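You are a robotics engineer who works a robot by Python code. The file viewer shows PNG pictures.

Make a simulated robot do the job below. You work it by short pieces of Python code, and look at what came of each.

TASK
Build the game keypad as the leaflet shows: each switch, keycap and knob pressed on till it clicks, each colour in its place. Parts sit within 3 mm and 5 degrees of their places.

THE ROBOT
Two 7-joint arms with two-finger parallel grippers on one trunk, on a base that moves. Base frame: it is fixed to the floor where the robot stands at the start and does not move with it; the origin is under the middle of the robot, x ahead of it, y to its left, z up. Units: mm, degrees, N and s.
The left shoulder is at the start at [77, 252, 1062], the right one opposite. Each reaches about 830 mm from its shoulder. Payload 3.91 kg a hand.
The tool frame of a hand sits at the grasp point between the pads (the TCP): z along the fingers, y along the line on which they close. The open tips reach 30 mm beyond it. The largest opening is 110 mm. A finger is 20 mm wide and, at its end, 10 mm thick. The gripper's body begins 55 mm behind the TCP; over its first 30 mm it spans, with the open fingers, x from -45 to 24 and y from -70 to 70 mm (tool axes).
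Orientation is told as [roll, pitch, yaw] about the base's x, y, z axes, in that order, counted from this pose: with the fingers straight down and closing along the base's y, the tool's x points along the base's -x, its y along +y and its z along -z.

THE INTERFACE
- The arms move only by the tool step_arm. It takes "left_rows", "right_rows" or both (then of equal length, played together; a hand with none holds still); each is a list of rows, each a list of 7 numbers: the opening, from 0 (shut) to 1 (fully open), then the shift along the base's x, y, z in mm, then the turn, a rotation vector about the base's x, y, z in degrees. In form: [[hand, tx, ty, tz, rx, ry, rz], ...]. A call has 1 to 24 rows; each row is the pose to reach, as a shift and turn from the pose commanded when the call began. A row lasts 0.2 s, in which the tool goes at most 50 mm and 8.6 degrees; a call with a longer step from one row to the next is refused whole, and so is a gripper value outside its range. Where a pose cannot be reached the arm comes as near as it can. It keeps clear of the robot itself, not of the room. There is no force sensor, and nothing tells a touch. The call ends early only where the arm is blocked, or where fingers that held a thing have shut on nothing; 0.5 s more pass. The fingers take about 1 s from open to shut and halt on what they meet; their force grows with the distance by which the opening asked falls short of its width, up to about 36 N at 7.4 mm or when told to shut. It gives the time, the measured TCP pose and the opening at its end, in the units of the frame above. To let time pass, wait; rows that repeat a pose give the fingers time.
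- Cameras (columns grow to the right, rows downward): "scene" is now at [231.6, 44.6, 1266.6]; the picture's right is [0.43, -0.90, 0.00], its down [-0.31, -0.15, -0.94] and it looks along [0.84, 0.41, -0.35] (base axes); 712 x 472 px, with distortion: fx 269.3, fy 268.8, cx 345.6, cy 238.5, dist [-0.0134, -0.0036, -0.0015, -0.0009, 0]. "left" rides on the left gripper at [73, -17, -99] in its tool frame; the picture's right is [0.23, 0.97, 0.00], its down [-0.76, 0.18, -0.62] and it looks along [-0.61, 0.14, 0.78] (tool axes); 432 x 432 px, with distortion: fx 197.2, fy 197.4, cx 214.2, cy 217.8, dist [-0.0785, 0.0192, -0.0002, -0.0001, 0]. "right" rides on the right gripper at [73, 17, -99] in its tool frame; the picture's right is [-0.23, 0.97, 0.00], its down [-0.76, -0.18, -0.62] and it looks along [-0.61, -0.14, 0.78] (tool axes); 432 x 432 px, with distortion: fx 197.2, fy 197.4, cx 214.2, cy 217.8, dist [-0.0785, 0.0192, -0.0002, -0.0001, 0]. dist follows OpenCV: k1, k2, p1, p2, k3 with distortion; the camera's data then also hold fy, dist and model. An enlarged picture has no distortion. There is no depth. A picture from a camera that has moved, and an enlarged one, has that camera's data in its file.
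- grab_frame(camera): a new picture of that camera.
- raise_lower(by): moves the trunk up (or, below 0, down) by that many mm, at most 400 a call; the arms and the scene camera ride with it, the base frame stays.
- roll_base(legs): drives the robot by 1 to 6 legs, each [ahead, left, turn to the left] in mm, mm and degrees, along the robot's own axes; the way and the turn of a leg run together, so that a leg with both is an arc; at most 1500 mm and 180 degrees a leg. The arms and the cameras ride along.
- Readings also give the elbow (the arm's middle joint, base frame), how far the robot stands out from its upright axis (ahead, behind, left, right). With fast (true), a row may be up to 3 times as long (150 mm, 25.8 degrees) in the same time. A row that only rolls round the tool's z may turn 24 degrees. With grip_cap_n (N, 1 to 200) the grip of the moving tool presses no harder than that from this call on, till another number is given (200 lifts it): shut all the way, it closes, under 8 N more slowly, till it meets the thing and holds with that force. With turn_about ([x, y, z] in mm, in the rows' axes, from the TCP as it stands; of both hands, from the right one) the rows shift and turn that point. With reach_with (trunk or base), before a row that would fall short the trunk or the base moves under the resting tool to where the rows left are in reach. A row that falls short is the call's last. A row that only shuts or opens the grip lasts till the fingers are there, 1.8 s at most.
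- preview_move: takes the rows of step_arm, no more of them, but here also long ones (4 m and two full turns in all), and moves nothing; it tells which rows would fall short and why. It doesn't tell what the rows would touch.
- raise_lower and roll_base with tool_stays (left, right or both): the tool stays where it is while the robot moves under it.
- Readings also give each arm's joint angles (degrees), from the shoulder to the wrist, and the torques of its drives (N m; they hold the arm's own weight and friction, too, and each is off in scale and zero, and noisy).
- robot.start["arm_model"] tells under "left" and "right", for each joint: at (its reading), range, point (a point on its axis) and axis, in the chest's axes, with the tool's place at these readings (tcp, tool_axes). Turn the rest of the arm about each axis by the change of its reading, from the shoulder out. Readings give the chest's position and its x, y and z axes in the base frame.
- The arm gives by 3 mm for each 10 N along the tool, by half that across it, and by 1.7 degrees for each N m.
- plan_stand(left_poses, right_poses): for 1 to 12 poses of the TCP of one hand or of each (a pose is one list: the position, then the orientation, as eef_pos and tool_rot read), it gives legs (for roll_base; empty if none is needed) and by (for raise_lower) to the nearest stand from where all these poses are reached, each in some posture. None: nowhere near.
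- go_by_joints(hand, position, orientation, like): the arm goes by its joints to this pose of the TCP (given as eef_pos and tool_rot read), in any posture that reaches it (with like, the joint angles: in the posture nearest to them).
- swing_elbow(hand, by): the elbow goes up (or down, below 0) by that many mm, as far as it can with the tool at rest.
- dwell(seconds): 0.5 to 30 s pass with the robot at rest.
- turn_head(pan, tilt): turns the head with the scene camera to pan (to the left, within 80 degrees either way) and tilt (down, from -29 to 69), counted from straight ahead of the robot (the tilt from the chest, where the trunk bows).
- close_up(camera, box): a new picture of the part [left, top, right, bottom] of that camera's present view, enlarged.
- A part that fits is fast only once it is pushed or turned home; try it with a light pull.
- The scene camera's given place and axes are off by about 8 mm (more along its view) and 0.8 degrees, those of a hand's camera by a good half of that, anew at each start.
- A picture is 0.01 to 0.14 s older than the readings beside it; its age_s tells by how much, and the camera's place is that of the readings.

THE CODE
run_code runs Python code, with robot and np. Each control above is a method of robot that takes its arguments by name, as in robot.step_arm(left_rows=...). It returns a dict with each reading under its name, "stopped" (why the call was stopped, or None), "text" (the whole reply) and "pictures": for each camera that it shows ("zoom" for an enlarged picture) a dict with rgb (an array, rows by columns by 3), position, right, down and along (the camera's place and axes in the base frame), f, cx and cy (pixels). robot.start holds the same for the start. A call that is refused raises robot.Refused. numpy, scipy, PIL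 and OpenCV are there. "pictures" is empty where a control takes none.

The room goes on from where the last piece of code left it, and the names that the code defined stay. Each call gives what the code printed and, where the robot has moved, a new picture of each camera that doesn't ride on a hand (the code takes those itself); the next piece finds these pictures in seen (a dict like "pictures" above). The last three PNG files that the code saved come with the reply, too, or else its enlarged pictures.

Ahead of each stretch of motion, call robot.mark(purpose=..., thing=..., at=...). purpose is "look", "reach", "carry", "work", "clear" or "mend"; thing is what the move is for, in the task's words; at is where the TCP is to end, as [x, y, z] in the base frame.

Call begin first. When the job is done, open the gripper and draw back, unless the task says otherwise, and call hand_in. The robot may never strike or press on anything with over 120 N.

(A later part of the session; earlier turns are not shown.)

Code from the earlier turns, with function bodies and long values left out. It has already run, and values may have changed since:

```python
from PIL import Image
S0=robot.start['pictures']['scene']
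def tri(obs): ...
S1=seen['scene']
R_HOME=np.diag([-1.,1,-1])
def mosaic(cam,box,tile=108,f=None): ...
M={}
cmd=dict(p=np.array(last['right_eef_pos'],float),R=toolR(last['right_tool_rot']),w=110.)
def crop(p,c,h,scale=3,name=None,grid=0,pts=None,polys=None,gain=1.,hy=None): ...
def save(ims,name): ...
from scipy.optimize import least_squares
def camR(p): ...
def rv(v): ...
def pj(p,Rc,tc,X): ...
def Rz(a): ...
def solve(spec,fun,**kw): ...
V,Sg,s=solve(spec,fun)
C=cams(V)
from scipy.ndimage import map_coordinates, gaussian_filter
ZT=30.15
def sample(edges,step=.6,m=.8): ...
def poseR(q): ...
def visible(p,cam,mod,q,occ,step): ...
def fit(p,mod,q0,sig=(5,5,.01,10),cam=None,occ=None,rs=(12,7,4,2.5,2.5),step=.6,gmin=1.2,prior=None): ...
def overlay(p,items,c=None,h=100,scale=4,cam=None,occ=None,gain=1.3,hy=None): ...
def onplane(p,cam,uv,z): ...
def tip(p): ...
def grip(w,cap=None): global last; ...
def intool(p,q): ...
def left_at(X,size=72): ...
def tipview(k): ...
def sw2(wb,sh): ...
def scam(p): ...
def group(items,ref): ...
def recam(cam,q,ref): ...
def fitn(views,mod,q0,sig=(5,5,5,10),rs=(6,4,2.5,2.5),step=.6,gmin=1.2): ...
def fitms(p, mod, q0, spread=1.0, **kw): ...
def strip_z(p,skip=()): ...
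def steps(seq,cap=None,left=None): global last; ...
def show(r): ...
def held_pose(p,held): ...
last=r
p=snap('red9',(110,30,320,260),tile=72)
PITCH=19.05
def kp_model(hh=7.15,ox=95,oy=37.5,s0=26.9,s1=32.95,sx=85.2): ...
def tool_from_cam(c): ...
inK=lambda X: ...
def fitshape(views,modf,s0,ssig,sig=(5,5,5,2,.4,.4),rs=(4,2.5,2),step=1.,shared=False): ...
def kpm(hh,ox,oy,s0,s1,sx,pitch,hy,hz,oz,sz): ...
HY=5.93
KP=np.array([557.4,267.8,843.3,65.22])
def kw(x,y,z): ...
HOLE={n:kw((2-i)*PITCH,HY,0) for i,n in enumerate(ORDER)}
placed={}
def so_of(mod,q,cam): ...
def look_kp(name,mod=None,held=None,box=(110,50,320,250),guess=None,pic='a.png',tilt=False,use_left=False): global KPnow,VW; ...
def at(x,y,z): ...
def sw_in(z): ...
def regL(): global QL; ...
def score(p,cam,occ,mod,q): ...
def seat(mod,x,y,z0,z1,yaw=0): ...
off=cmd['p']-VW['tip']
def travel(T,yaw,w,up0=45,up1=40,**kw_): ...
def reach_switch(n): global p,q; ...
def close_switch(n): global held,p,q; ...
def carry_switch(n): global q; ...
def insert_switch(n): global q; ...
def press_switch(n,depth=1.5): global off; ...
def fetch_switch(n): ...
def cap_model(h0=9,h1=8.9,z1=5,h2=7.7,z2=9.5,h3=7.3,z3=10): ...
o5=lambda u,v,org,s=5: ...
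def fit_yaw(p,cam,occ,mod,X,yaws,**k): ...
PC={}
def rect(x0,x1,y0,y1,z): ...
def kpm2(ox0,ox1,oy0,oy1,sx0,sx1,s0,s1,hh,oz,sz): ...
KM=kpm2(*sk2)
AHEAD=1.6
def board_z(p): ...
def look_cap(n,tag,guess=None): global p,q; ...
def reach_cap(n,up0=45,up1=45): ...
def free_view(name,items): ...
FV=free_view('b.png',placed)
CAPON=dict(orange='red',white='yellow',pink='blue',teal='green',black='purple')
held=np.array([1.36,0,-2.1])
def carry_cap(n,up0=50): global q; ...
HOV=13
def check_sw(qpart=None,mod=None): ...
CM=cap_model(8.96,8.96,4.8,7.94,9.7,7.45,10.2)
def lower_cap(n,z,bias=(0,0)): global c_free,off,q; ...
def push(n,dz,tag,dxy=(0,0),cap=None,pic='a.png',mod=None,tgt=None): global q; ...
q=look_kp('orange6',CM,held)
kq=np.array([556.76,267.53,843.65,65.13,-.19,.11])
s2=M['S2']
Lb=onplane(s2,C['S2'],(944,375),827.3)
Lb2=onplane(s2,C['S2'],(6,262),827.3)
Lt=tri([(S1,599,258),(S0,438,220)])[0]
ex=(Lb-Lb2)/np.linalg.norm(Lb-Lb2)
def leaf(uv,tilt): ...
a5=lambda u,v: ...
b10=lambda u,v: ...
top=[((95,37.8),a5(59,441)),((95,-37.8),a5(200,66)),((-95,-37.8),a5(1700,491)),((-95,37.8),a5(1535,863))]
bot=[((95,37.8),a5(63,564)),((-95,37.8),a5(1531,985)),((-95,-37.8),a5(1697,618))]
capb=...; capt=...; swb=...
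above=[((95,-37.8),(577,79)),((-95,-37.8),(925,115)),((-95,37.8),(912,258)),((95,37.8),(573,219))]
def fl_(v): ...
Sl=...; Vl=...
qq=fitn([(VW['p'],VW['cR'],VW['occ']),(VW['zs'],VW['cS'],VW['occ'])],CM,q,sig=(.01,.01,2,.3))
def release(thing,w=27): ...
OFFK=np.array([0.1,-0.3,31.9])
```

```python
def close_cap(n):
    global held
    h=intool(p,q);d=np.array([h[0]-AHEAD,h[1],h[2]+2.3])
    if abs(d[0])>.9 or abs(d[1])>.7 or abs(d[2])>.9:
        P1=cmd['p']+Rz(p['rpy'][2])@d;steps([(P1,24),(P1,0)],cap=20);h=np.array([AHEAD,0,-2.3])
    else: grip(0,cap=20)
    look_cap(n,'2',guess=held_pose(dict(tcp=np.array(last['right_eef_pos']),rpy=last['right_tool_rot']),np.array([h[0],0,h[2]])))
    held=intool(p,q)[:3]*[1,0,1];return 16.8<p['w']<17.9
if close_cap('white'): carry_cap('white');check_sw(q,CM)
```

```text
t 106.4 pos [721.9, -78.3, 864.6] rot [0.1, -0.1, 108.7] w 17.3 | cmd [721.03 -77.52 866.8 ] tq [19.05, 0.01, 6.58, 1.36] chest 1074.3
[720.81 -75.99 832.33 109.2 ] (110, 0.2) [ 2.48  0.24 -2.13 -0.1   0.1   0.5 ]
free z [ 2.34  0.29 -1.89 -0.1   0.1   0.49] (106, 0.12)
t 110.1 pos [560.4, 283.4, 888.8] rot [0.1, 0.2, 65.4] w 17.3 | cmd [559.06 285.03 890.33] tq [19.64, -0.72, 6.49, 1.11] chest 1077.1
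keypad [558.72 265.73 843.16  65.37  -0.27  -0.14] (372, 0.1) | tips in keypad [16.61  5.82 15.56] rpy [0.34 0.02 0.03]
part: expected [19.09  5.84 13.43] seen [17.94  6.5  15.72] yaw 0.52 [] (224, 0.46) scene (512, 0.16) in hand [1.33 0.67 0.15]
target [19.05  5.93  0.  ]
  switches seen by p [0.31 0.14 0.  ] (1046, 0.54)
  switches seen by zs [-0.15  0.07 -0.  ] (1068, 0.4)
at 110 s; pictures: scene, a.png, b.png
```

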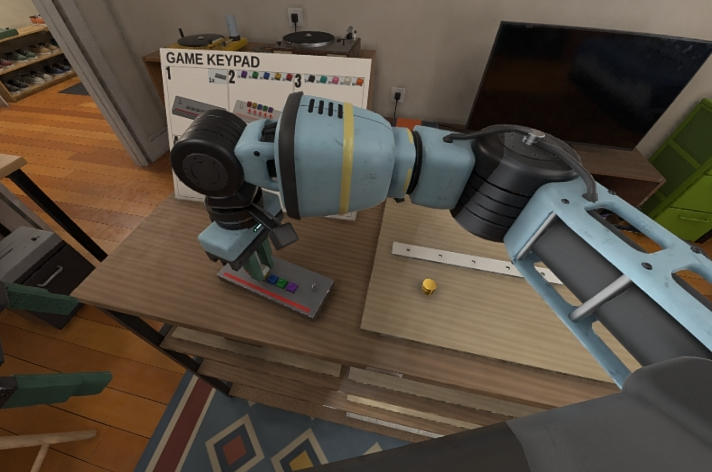

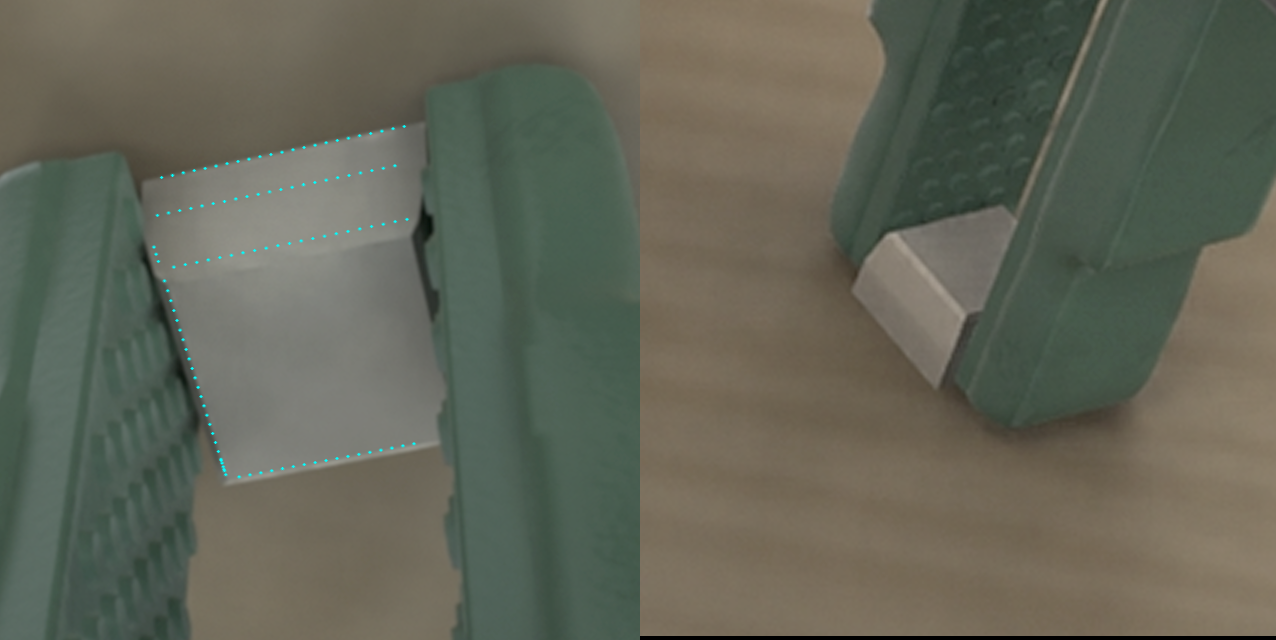

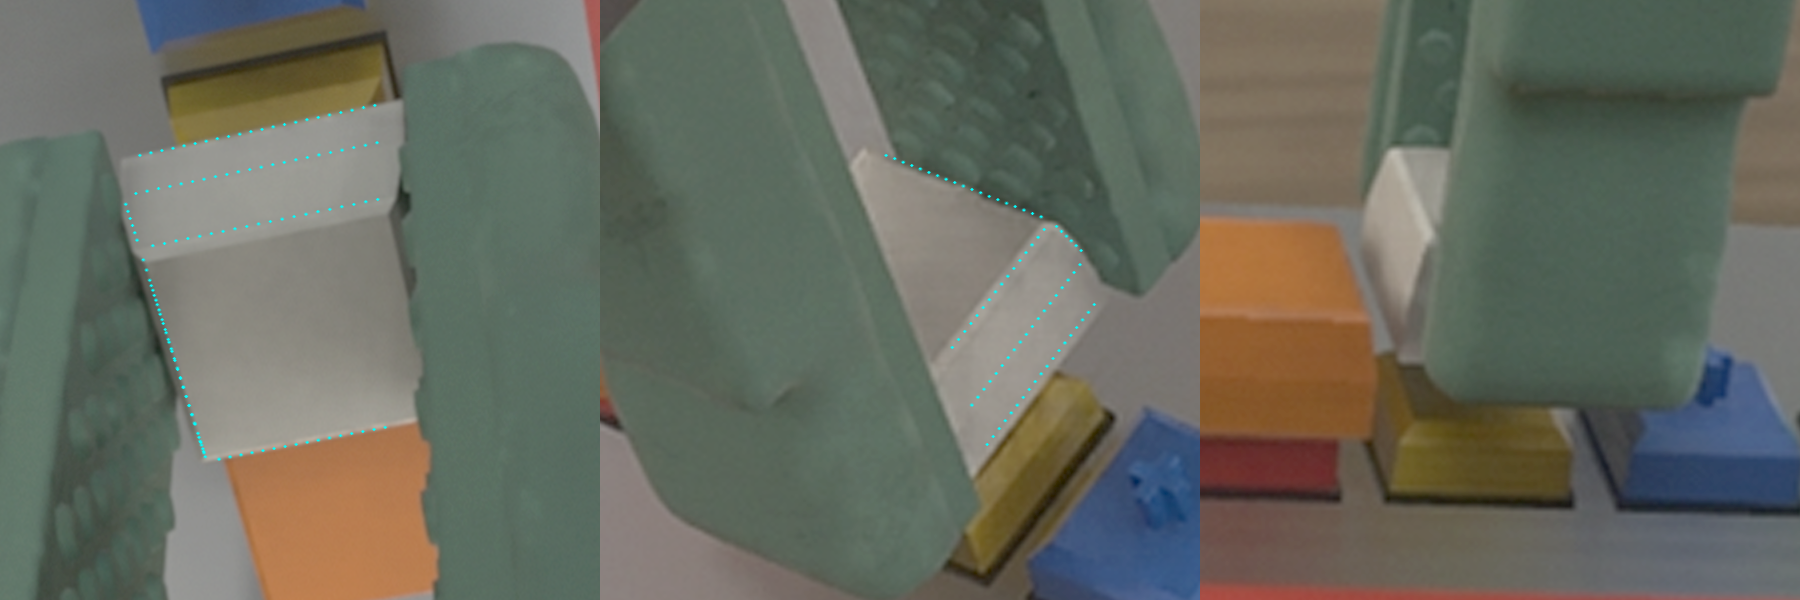

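```python
def KG():
    g=group([placed[n] for n in placed if not callable(placed[n][0])],KP);X,T,I=sample(g['ed'],1.0)
    return dict(so=g['so'],ed=g['ed'],XT=(np.vstack([KM['XT'][0],X]),np.vstack([KM['XT'][1],T]),np.r_[KM['XT'][2],I+8]))
QL=np.array([-1,-1.3,2.5,0,0,0.])
def regL(extra=[]):
    global QL
    zl=VW['zl'];cl=(rv(V['rl'])@camR(zl),zl['position']+V['tl']);best=None;g=KG();oc=VW['occ'][:5]+extra
    for dx in(-2,0,2):
      for dz in(-2,0,2):
        q=fit(zl,g,np.r_[kw(dx,0,dz),0,0]+QL,sig=(2,2,2,.3,.15,.15),cam=cl,occ=oc,rs=(5,3,2),prior=np.r_[KP,0,0]+QL);sc=np.exp(-.5*(fit.E[0]/.5)**2).sum()
        if best is None or sc>best[0]: best=(sc,q,fit.info)
    VW['cL']=recam(cl,best[1],KP);return best
def fine(mod,h0,pic='c.png',zs=np.arange(-3.5,.1,.5)):
    """part in the hand, centred between the pads, from all three views"""
    Rt,tp=VW['Rt'],VW['tip'];P=lambda h:np.r_[tp+Rt@R_HOME@h,VW['e'][2]]
    b=regL(so_of(mod,P(h0),VW['cR']));vs=[(VW[a],VW[c],VW['occ']) for a,c in(('p','cR'),('zs','cS'),('zl','cL'))]
    R=[]
    for z in zs:
        x0=h0[0]-(z-h0[2])*.55
        S=[(sum(score(*v,mod,P(np.array([x,0,z]))) for v in vs),x,z) for x in x0+np.arange(-.6,.61,.15)];R.append(max(S))
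    print('left reg',b[2],[tuple(np.round(r_,2).tolist()) for r_ in R]);_,x,z=max(R);h=np.array([x,0,z]);qq=P(h);print('in hand',h,'part',inK(qq))
    if pic: save([overlay(VW['p'],[(mod,qq)],cam=VW['cR'],occ=VW['occ'],h=150,scale=2,gain=1.5),overlay(VW['zs'],[(mod,qq)],cam=VW['cS'],occ=VW['occ'],h=60,scale=5,gain=1.5),overlay(VW['zl'],[(mod,qq),(KG(),KP)],cam=VW['cL'],occ=VW['occ'][:5],h=60,scale=5,gain=1.5)[::-1,::-1]],pic)
    return h,qq
h,qq=fine(CM,held)
```

```text
left reg (876, 0.58) [(0.97, 3.09, -3.5), (1.09, 3.56, -3.0), (0.93, 2.69, -2.5), (1.11, 1.96, -2.0), (1.11, 2.14, -1.5), (1.24, 1.41, -1.0), (1.04, 1.74, -0.5), (0.95, 1.46, 0.0)]
in hand [ 1.41  0.   -1.  ] part [18.02  5.83 14.56]
at 110 s; pictures: c.png
```

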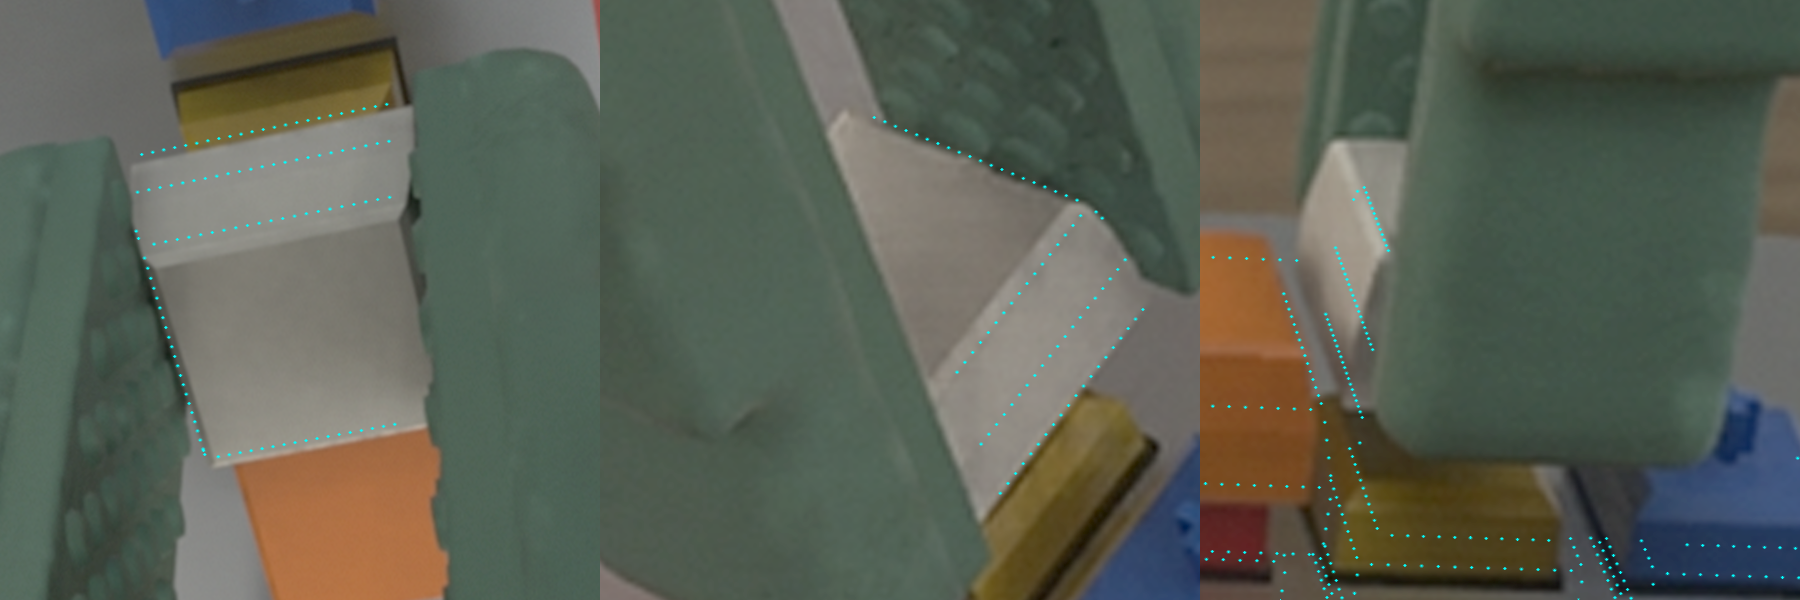

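```python
def coarse(p,cam,mod,q,occ,R=36):
    X,T,I=visible(p,cam,mod,q,occ,1.);Rq=poseR(q);uv=pj(p,*cam,X@Rq.T+q[:3]);t=pj(p,*cam,(X+.1*T)@Rq.T+q[:3])-uv;t/=np.linalg.norm(t,axis=1)[:,None];nr=np.stack([-t[:,1],t[:,0]],1)
    im=np.sqrt(p['rgb'].astype(np.float32)+10)*20;gx=gaussian_filter(im,(1,1,0),order=(0,1,0));gy=gaussian_filter(im,(1,1,0),order=(1,0,0));H,W=im.shape[:2];best=(-1,)
    u0=np.round(uv).astype(int)
    for dy in range(-R,R+1):
        for dx in range(-R,R+1):
            u=np.clip(u0[:,0]+dx,0,W-1);v=np.clip(u0[:,1]+dy,0,H-1)
            s=np.sqrt(np.linalg.norm(gx[v,u]*nr[:,:1]+gy[v,u]*nr[:,1:],axis=1)).sum()
            if s>best[0]: best=(s,dx,dy)
    dep=((q[:3]-cam[1])@cam[0][:,2]);return cam[0]@[best[1],best[2],0]*dep/p['f']
CL0=FV[3]
def regL(extra=[]):
    global CL0
    zl=VW['zl'];g=KG();oc=VW['occ'][:5]+extra
    d=coarse(zl,CL0,g,KP,oc)
    q=fit(zl,g,np.r_[KP[:3]+d,KP[3],0,0],sig=(2,2,2,.3,.15,.15),cam=CL0,occ=oc,rs=(2.5,2,1.5))
    VW['cL']=recam(CL0,q,KP);return (d,q,fit.info)
h,qq=fine(CM,held)
```

```text
left reg (1102, 0.52) [(1.03, 3.09, -3.5), (1.29, 2.66, -3.0), (1.09, 2.69, -2.5), (1.02, 3.01, -2.0), (1.1, 1.84, -1.5), (1.07, 2.31, -1.0), (0.96, 1.14, -0.5), (1.01, 0.86, 0.0)]
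in hand [ 2.66  0.   -3.  ] part [19.27  5.84 12.56]
at 110 s; pictures: c.png
```

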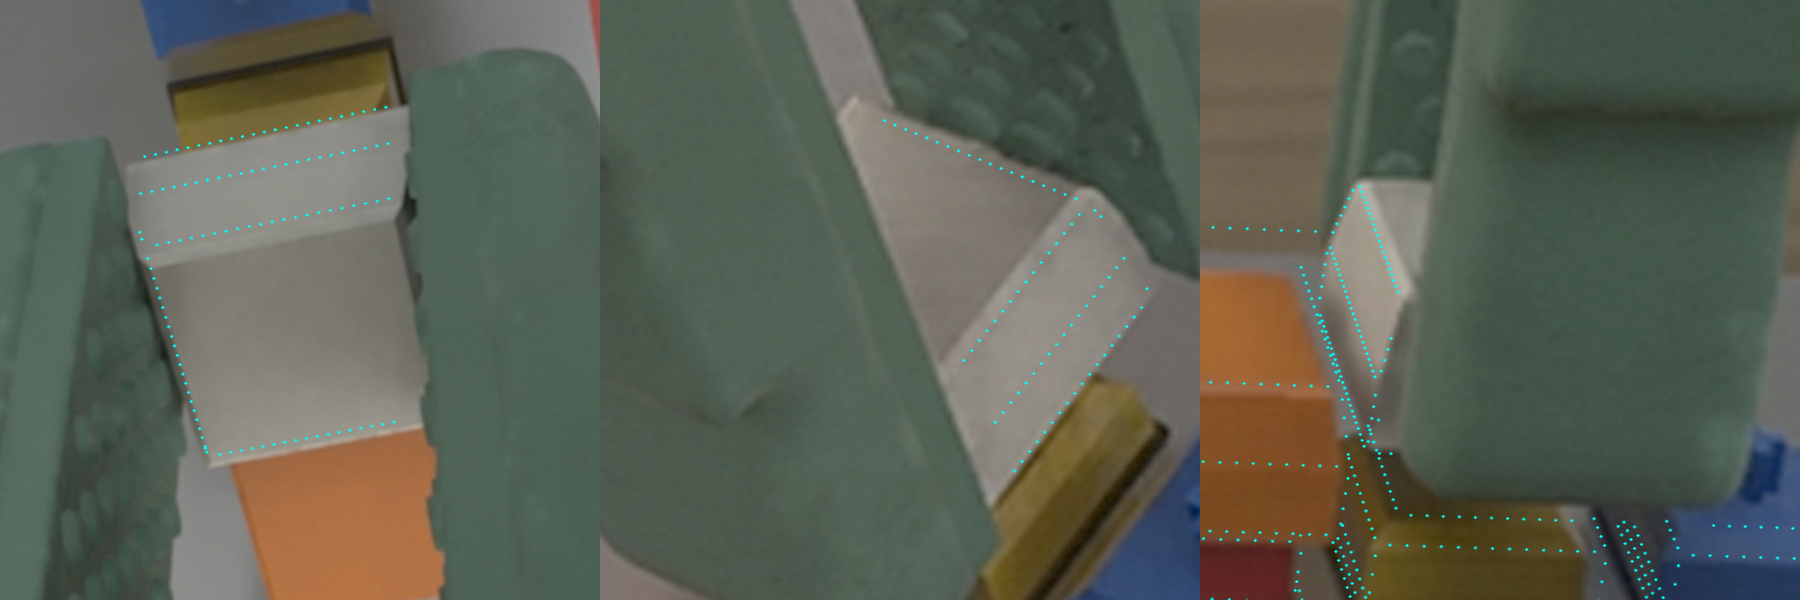

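```python
zl=mosaic('left',[135,172,255,244],tile=72);cl=(camR(zl),zl['position'])
im=crop(zl,(zl['rgb'].shape[1]/2,200),360,2.5,gain=1.5,hy=130,grid=40);Image.fromarray(im).save('a.png')
save([overlay(VW['zl'],[(KG(),KP)],cam=VW['cL'],occ=VW['occ'][:5],c=(216,216),h=216,hy=130,scale=4,gain=1.5)],'b.png')
print(cl[1],CL0[1],VW['cL'][1],pj(zl,*cl,np.array([kw(a,b,0)[:3] for a,b in[(95,37.8),(95,-37.8),(-95,37.8),(-95,-37.8)]])))
```

```text
[ 309.9  500.7 1028. ] [ 324.3   494.51 1029.74] [ 315.18  493.39 1027.35] [[612.88 167.25]
 [616.35 288.18]
 [ -4.4  155.82]
 [ 94.12 270.69]]
at 110 s; pictures: a.png, b.png
```

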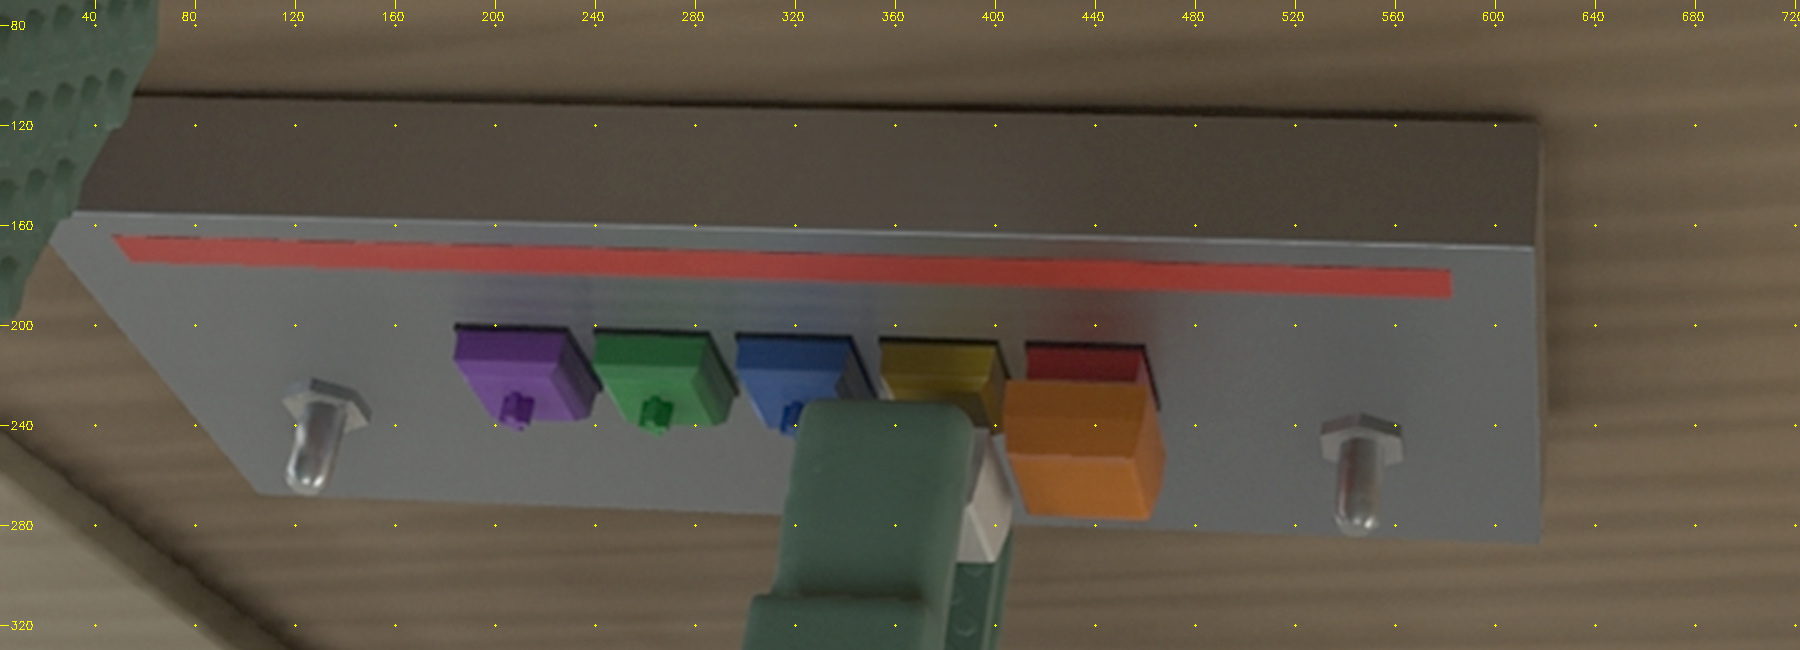

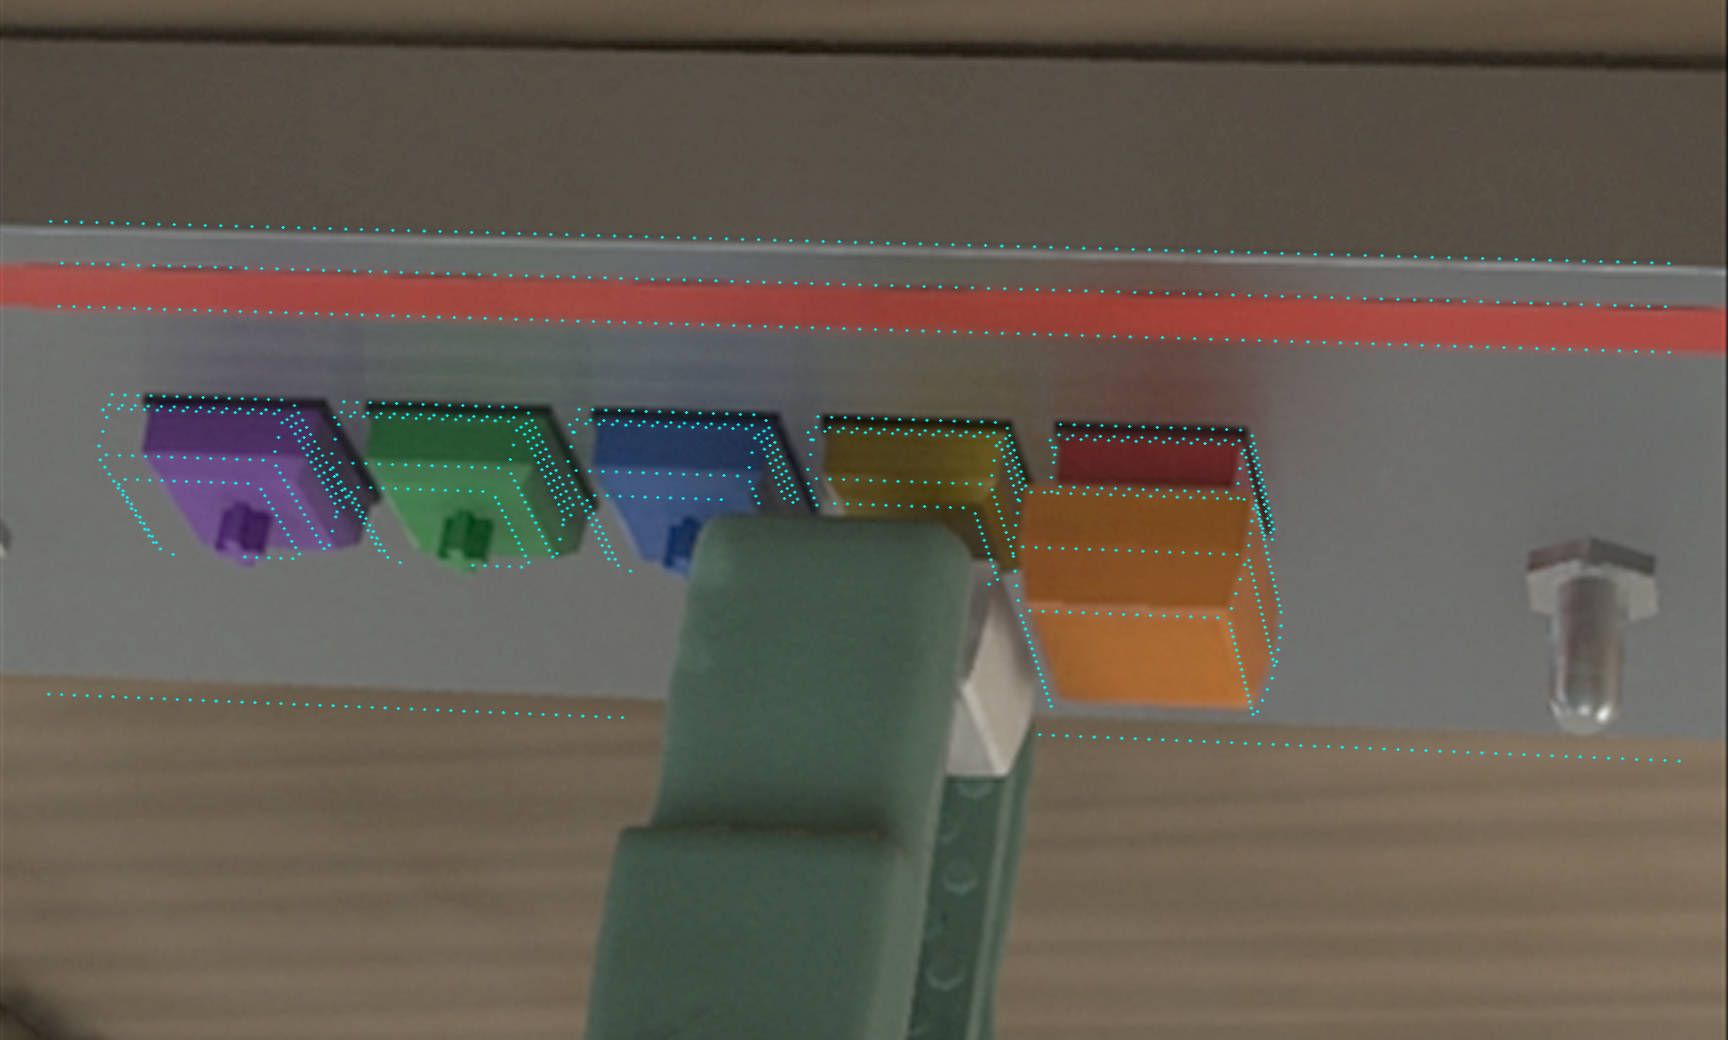

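```python
pts=[((95.1,37.85,0),(1535,246)),((95.1,-37.8,0),(1541,543)),((-95.1,-37.8,0),(258,493)),((85.1,33.06,.3),(1450,269)),((85.1,27.05,.4),(1451,298)),((-85.1,33.06,.3),(111,235)),((-85.1,27.05,.4),(132,261))]
Xk=np.array([a for a,_ in pts]);uvk=np.array([(2+u/2.5,70+v/2.5) for _,(u,v) in pts])
qL=least_squares(lambda q:np.r_[(pj(zl,*cl,Xk@poseR(q).T+q[:3])-uvk).ravel()/.5,q[4:]/.5],np.r_[KP,0,0]).x;print(qL,(pj(zl,*cl,Xk@poseR(qL).T+qL[:3])-uvk).round(1).tolist())
CL0=recam(cl,qL,KP);print(CL0[1])
def regL(extra=[]):
    zl=VW['zl']=mosaic('left',[135,172,255,244],tile=72);g=KG();oc=VW['occ'][:5]+extra
    d=coarse(zl,CL0,g,KP,oc,R=16)
    q=fit(zl,KM,np.r_[KP[:3]+d,KP[3],0,0],sig=(1.5,1.5,1.5,.2,.15,.15),cam=CL0,occ=oc+VW['occ'][5:],rs=(3,2,1.5))
    VW['cL']=recam(CL0,q,KP);return (d,q,fit.info)
CM=cap_model(8.96,8.96,4.8,7.94,9.7,7.33,10.27)
h,qq=fine(CM,held)
```

```text
[563.5  265.44 838.97  65.17   0.32  -0.12] [[-0.3, 0.4], [0.1, 0.1], [-0.1, -0.0], [-0.0, 0.0], [0.3, -0.5], [0.2, -0.0], [-0.1, 0.1]]
[ 304.    503.9  1031.55]
left reg (692, 0.16) [(0.82, 2.94, -3.5), (1.15, 2.66, -3.0), (0.95, 2.69, -2.5), (1.29, 2.11, -2.0), (1.4, 2.29, -1.5), (1.39, 2.46, -1.0), (1.16, 1.74, -0.5), (0.92, 1.61, 0.0)]
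in hand [ 2.29  0.   -1.5 ] part [18.9   5.83 14.06]
at 110 s; pictures: c.png
```

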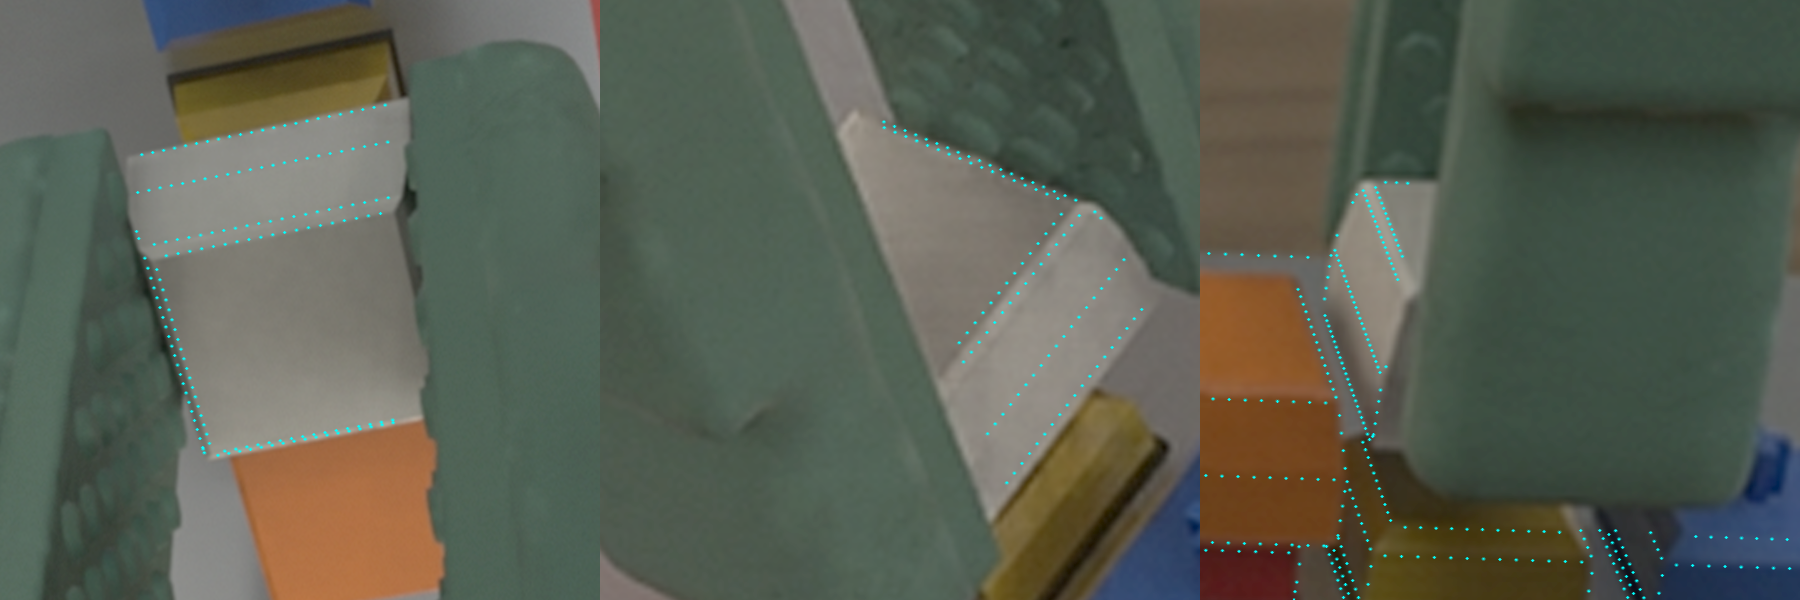

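```python
vs=[(VW[a],VW[c],VW['occ'],qq+[0,0,-.5,0]) for a,c in(('p','cR'),('zs','cS'),('zl','cL'),('zl','cL'),('zl','cL'))]
mf=lambda a,z1,b,c,d,e:cap_model(a,a,z1,b,c,d,e)
s5,Qs=fitshape(vs,mf,[8.96,5,7.94,10.3,7.4,10.9],.3,sig=(1,1,1,1),rs=(3,2,2,1.5),step=.5,shared=True);print(s5,inK(Qs[0]),Qs[0][3]-KP[3])
s6,Q6=fitshape([(VW['zl'],VW['cL'],VW['occ'][:5],placed['orange'][1])],mf,s5,.3,sig=(.2,.2,1,.5),rs=(3,2,2,1.5),step=.5);print(s6,inK(Q6[0]))
CM=mf(*s5);placed['orange']=(CM,placed['orange'][1])
h,qq=fine(CM,held,zs=np.arange(-3,-.9,.25))
```

```text
res [0.14, 0.92, 0.35, 0.35, 0.35]
[ 8.95  3.81  8.06 10.22  7.48 10.98] [18.93  5.87 13.68] 0.47241575337237407
res [0.23]
[ 9.01  3.81  7.99 10.08  7.44 10.83] [38.19  5.91  6.7 ]
left reg (694, 0.16) [(1.04, 2.51, -3.0), (1.19, 2.22, -2.75), (1.55, 2.24, -2.5), (1.76, 2.1, -2.25), (1.81, 2.41, -2.0), (1.75, 2.27, -1.75), (1.3, 2.14, -1.5), (1.15, 1.4, -1.25), (1.03, 1.26, -1.0)]
in hand [ 2.41  0.   -2.  ] part [19.02  5.84 13.56]
at 110 s; pictures: c.png
```

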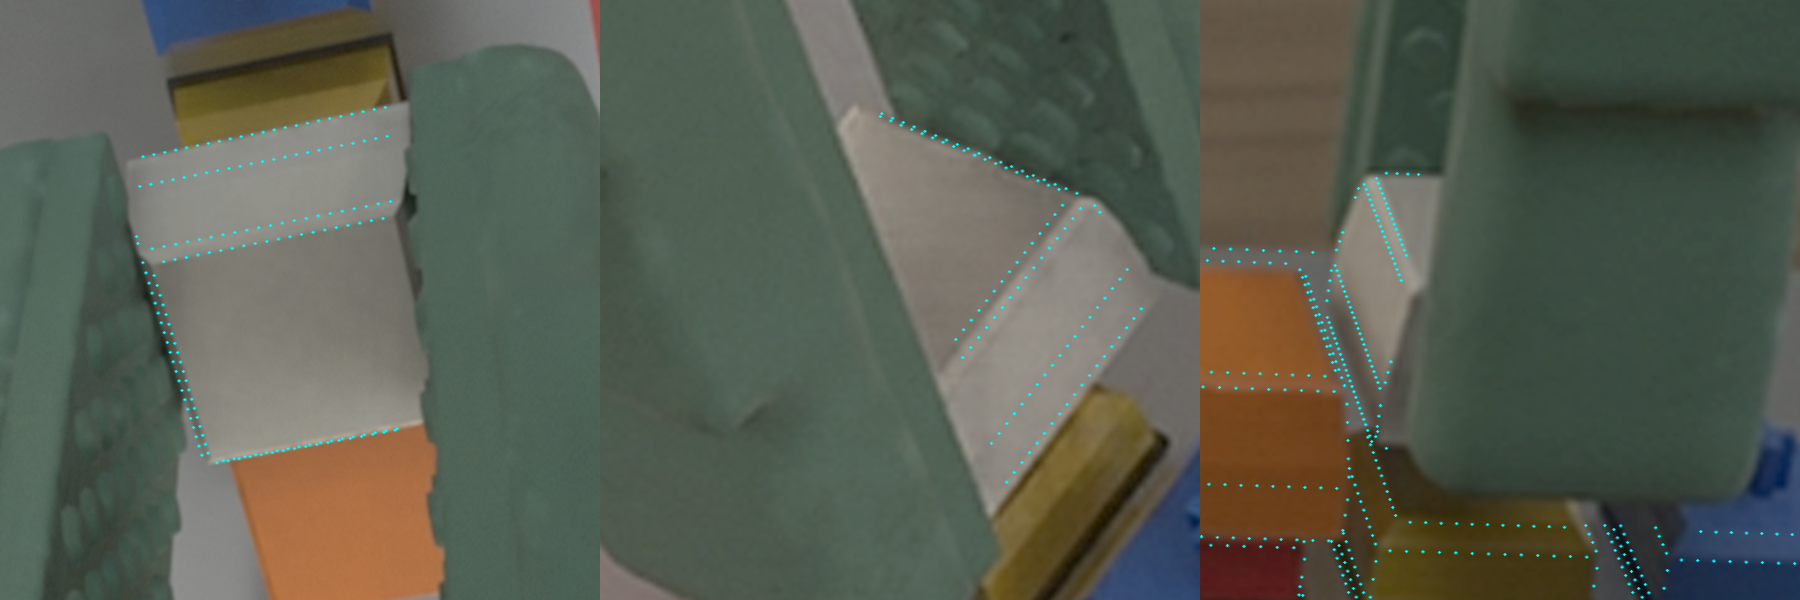

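```python
CM=mf(8.98,3.9,8.02,10.15,7.46,10.9);placed['orange']=(CM,kw(2*PITCH,HY,6.7));ZCAP=6.7
held=np.array([2.35,0,-2.0])
def part_now(): return VW['tip']+VW['Rt']@R_HOME@held
def state(n,tag,tgt,pic='a.png'):
    look_kp(n+tag,pic=pic);e=inK(part_now())-inK(tgt);g=Rz(-KP[3])@(VW['tip']+off-cmd['p']);print('  err',e,'give',g);return e,g
def lower_cap(n,z=5.5):
    global off
    off=cmd['p']-VW['tip'];tgt=HOLE[CAPON[n]]
    d=tgt[:3]+Rz(KP[3])@[.05,.05,z]-part_now();c0=cmd['p'].copy()
    steps([(c0+d*[.85,.85,.1],0),(c0+d*[1,1,.4],0),(c0+d*[1,1,.75],0),(c0+d,0)])
    return state(n,'4',tgt)
def press_cap(n):
    tgt=HOLE[CAPON[n]]
    robot.mark(purpose='work',thing=n+' keycap',at=list(map(float,VW['tip']+[0,0,ZT])))
    c0=np.r_[cmd['p'][:2],KP[2]+ZCAP-held[2]+off[2]]
    steps([(c0-[0,0,3.8],0),(c0-[0,0,6],0)],cap=25);e,g=state(n,'5',tgt,None)
    if e[2]>ZCAP+.6: return False
    steps([(c0-[0,0,1.8],0),(c0+[0,0,1.4],0)],cap=4);e,g=state(n,'6',tgt,None)
    h,qq=fine(CM,held,zs=held[2]+np.arange(-1.5,1.1,.25));ok=inK(qq)[2]<ZCAP+.5
    if ok: placed[n]=(CM,kw(inK(tgt)[0],HY,ZCAP))
    return ok
e,g=lower_cap('white')
if abs(e[0])<.5 and abs(e[1])<.5 and e[2]<8.3: print(press_cap('white'))
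```

```text
t 111.2 pos [558.8, 285.5, 882.4] rot [0.0, 0.1, 65.4] w 17.3 | cmd [558.99 285.21 882.27] tq [17.14, -0.79, 5.4, 1.73] chest 1077.2
keypad [557.46 267.82 843.74  65.45  -0.29  -0.11] (337, 0.09) | tips in keypad [16.55  6.09  8.6 ] rpy [ 0.23 -0.12 -0.05]
  err [-0.14  0.17  6.61] give [-0.2   0.12  1.1 ]
t 111.7 pos [558.8, 285.4, 882.4] rot [0.0, -0.1, 65.3] w 17.2 | cmd [558.99 285.21 877.47] tq [13.14, -1.17, 2.45, 1.1] chest 1076.5
keypad [557.39 267.85 843.73  65.37  -0.27  -0.05] (339, 0.1) | tips in keypad [16.56  6.01  8.6 ] rpy [ 0.15 -0.32 -0.07]
  err [-0.13  0.08  6.61] give [-0.19  0.04  5.9 ]
t 112.3 pos [558.7, 285.5, 882.0] rot [-0.3, 0.0, 65.3] w 17.6 | cmd [558.99 285.21 884.87] tq [20.02, -2.27, 7.46, 1.83] chest 1075.4
keypad [557.53 267.79 843.81  65.44  -0.29  -0.14] (333, 0.1) | tips in keypad [16.57  6.11  8.13] rpy [-0.05 -0.2  -0.14]
  err [-0.13  0.17  6.14] give [-0.18  0.14 -1.97]
left reg (688, 0.17) [(1.17, 3.32, -3.5), (1.23, 3.19, -3.25), (1.36, 3.05, -3.0), (1.42, 2.91, -2.75), (1.38, 2.78, -2.5), (1.51, 2.64, -2.25), (1.74, 2.5, -2.0), (1.86, 2.36, -1.75), (1.82, 2.23, -1.5), (1.66, 2.09, -1.25), (1.5, 1.95, -1.0)]
in hand [ 2.36  0.   -1.75] part [18.93  6.1   6.39]
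True
at 112 s; pictures: scene, a.png, c.png
```

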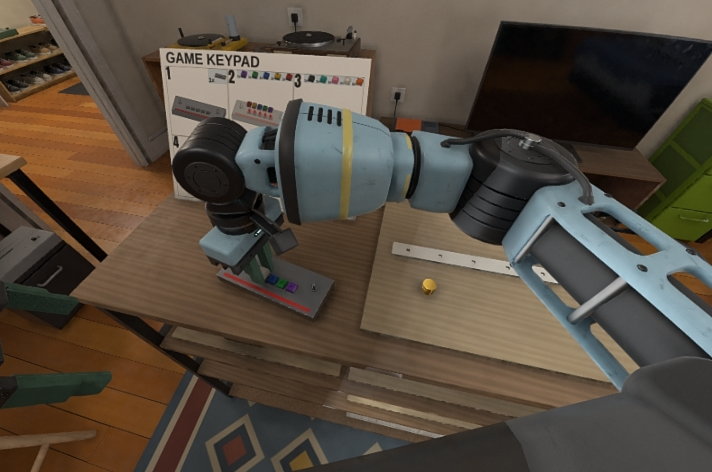

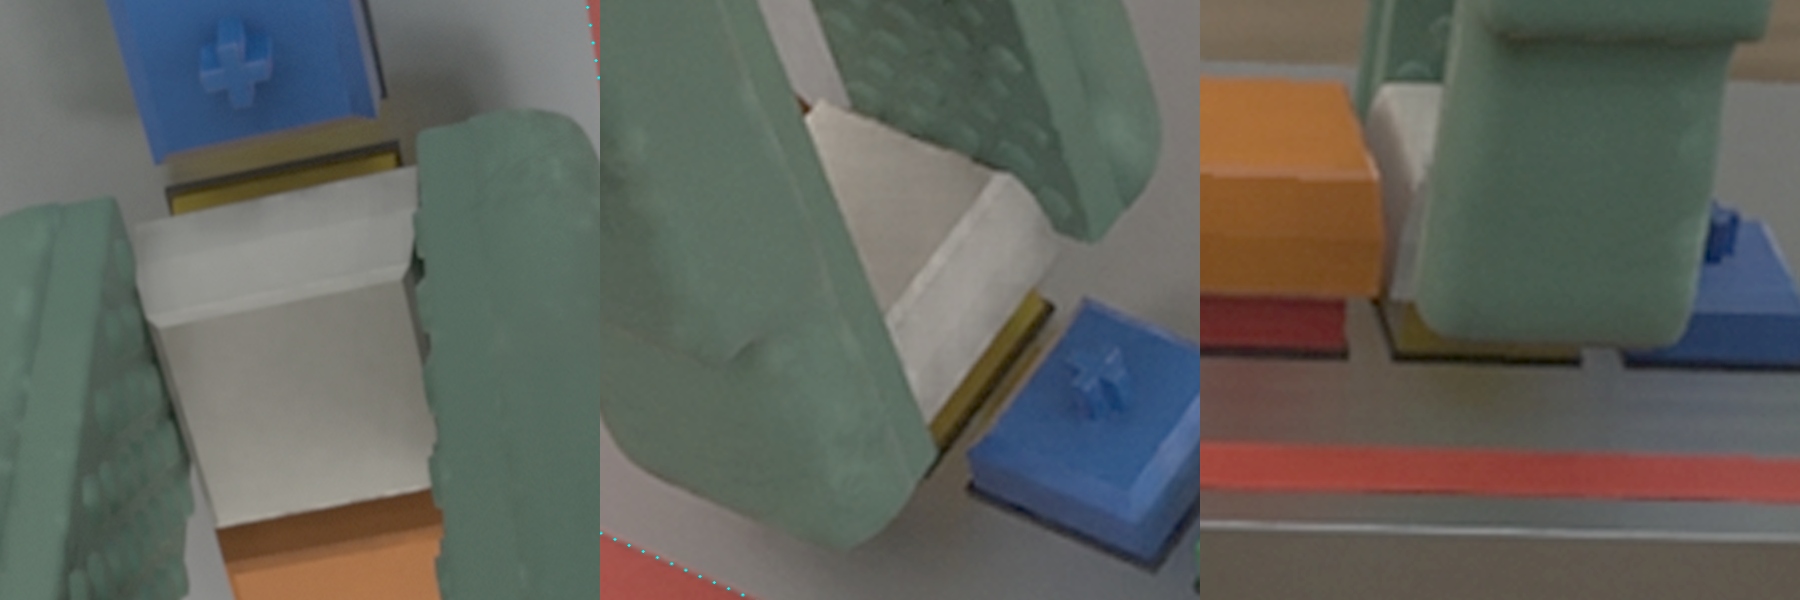

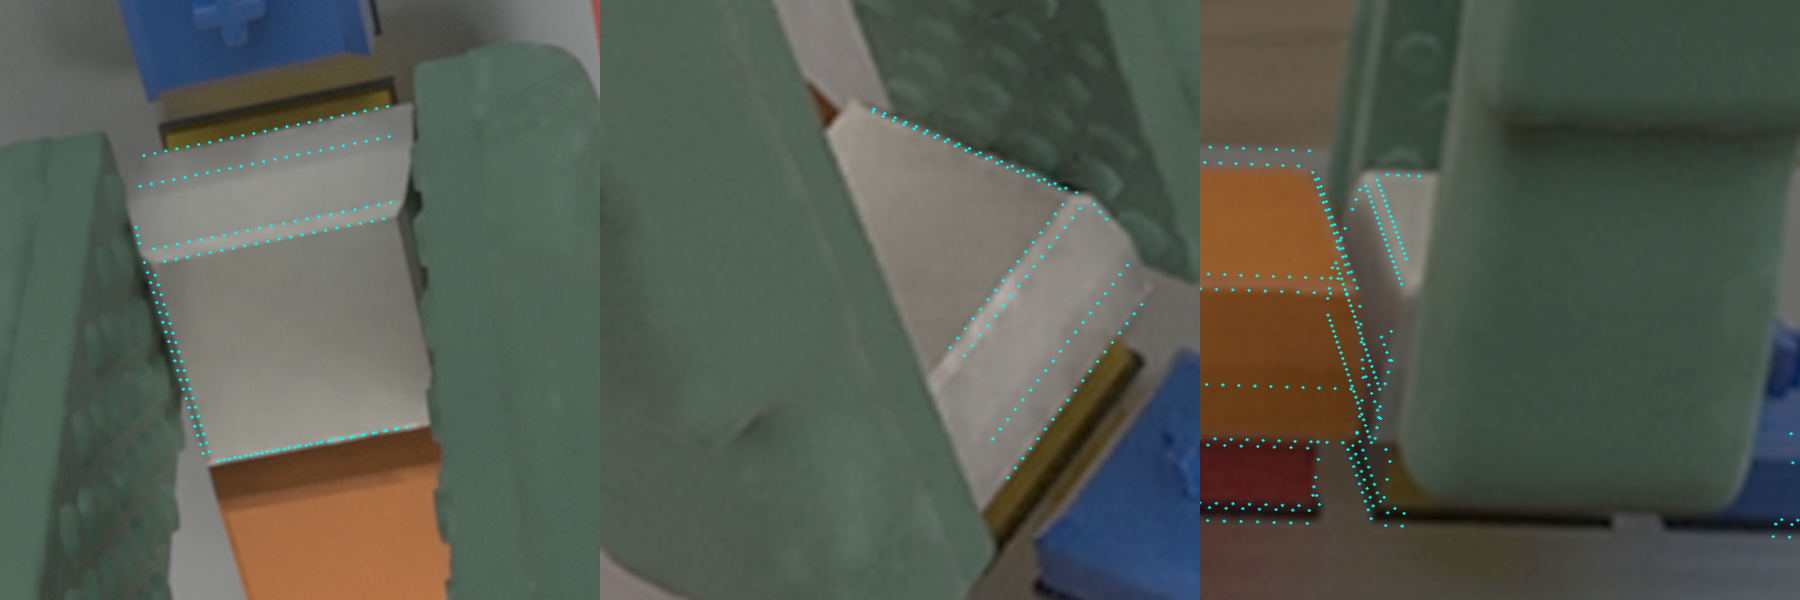

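```python
def carry_cap(n,up0=50):
    global q,held
    T=HOLE[CAPON[n]][:3]+[0,0,HOV]-Rz(KP[3])@(held+[.4,0,0])+OFFK
    robot.mark(purpose='carry',thing=n+' keycap',at=list(map(float,T-[0,0,HOV-ZCAP])))
    travel(T,KP[3]+.1,0,up0=up0,up1=42,vmax=47)
    look_kp(n+'3',CM,held,pic=None);held,q=fine(CM,held,pic='b.png',zs=held[2]+np.arange(-1.25,1.3,.25));print('target',inK(HOLE[CAPON[n]]))
def fetch_cap(n,**k):
    reach_cap(n,**k);h=intool(p,q)
    if abs(h[0]-AHEAD)<3 and abs(h[1])<3 and -5<h[2]<0 and fit.info[1]<.9 and close_cap(n): carry_cap(n);check_sw(q,CM)
HOV=13.5
release('white keycap',29)
fetch_cap('pink')
```

```text
t 113.1 pos [557.9, 284.8, 881.2] rot [-0.3, 0.0, 65.3] w 28.7 | cmd [558.99 285.21 883.87] tq [18.87, -0.83, 6.51, 1.23] chest 1075.5
t 117.4 pos [661.1, -239.2, 863.1] rot [0.1, 0.3, 79.2] w 28.7 | cmd [ 660.55 -238.75  866.8 ] tq [13.77, 0.37, 6.81, 1.1] chest 1075.4
[ 660.45 -236.59  831.57   78.56] (318, 0.32) [ 2.61  1.07 -1.36 -0.1  -0.3  -0.64]
free z [ 2.81  1.03 -1.69 -0.1  -0.3  -0.62] (317, 0.27)
t 118.5 pos [661.1, -239.3, 865.1] rot [0.0, 0.3, 79.2] w 17.5 | cmd [ 659.69 -237.56  867.74] tq [13.69, 0.87, 6.82, 1.38] chest 1075.5
[ 661.17 -237.84  832.64   79.22] (172, 0.27) [ 1.61  0.2  -2.3  -0.   -0.3   0.02]
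free z [ 1.87  0.12 -2.74 -0.   -0.3   0.04] (171, 0.19)
t 122.8 pos [550.5, 266.2, 888.9] rot [-0.1, 0.3, 65.3] w 17.5 | cmd [551.27 268.16 891.  ] tq [19.21, -0.34, 6.68, 1.42] chest 1078.1
keypad [557.5  266.42 843.09  65.48  -0.33  -0.03] (374, 0.1) | tips in keypad [-3.35  6.18 15.66] rpy [ 0.06  0.01 -0.18]
part: expected [-1.73  6.18 13.36] seen [-1.34  6.21 12.57] yaw -0.2 [] (285, 0.15) scene (457, 0.15) in hand [ 2.01  0.03 -3.09]
left reg (692, 0.17) [(1.85, 2.3, -3.55), (2.21, 2.16, -3.3), (2.03, 2.03, -3.05), (1.66, 1.89, -2.8), (1.41, 1.75, -2.55), (1.23, 1.61, -2.3), (1.06, 1.48, -2.05), (1.08, 1.19, -1.8), (1.15, 1.05, -1.55), (1.18, 0.91, -1.3), (1.18, 0.93, -1.05)]
in hand [ 2.16  0.   -3.3 ] part [-1.18  6.18 12.36]
target [0.   5.93 0.  ]
  switches seen by p [-0.12  0.13 -0.  ] (723, 0.6)
  switches seen by zs [-0.09  0.05 -0.  ] (722, 0.34)
at 123 s; pictures: scene, a.png, b.png
```

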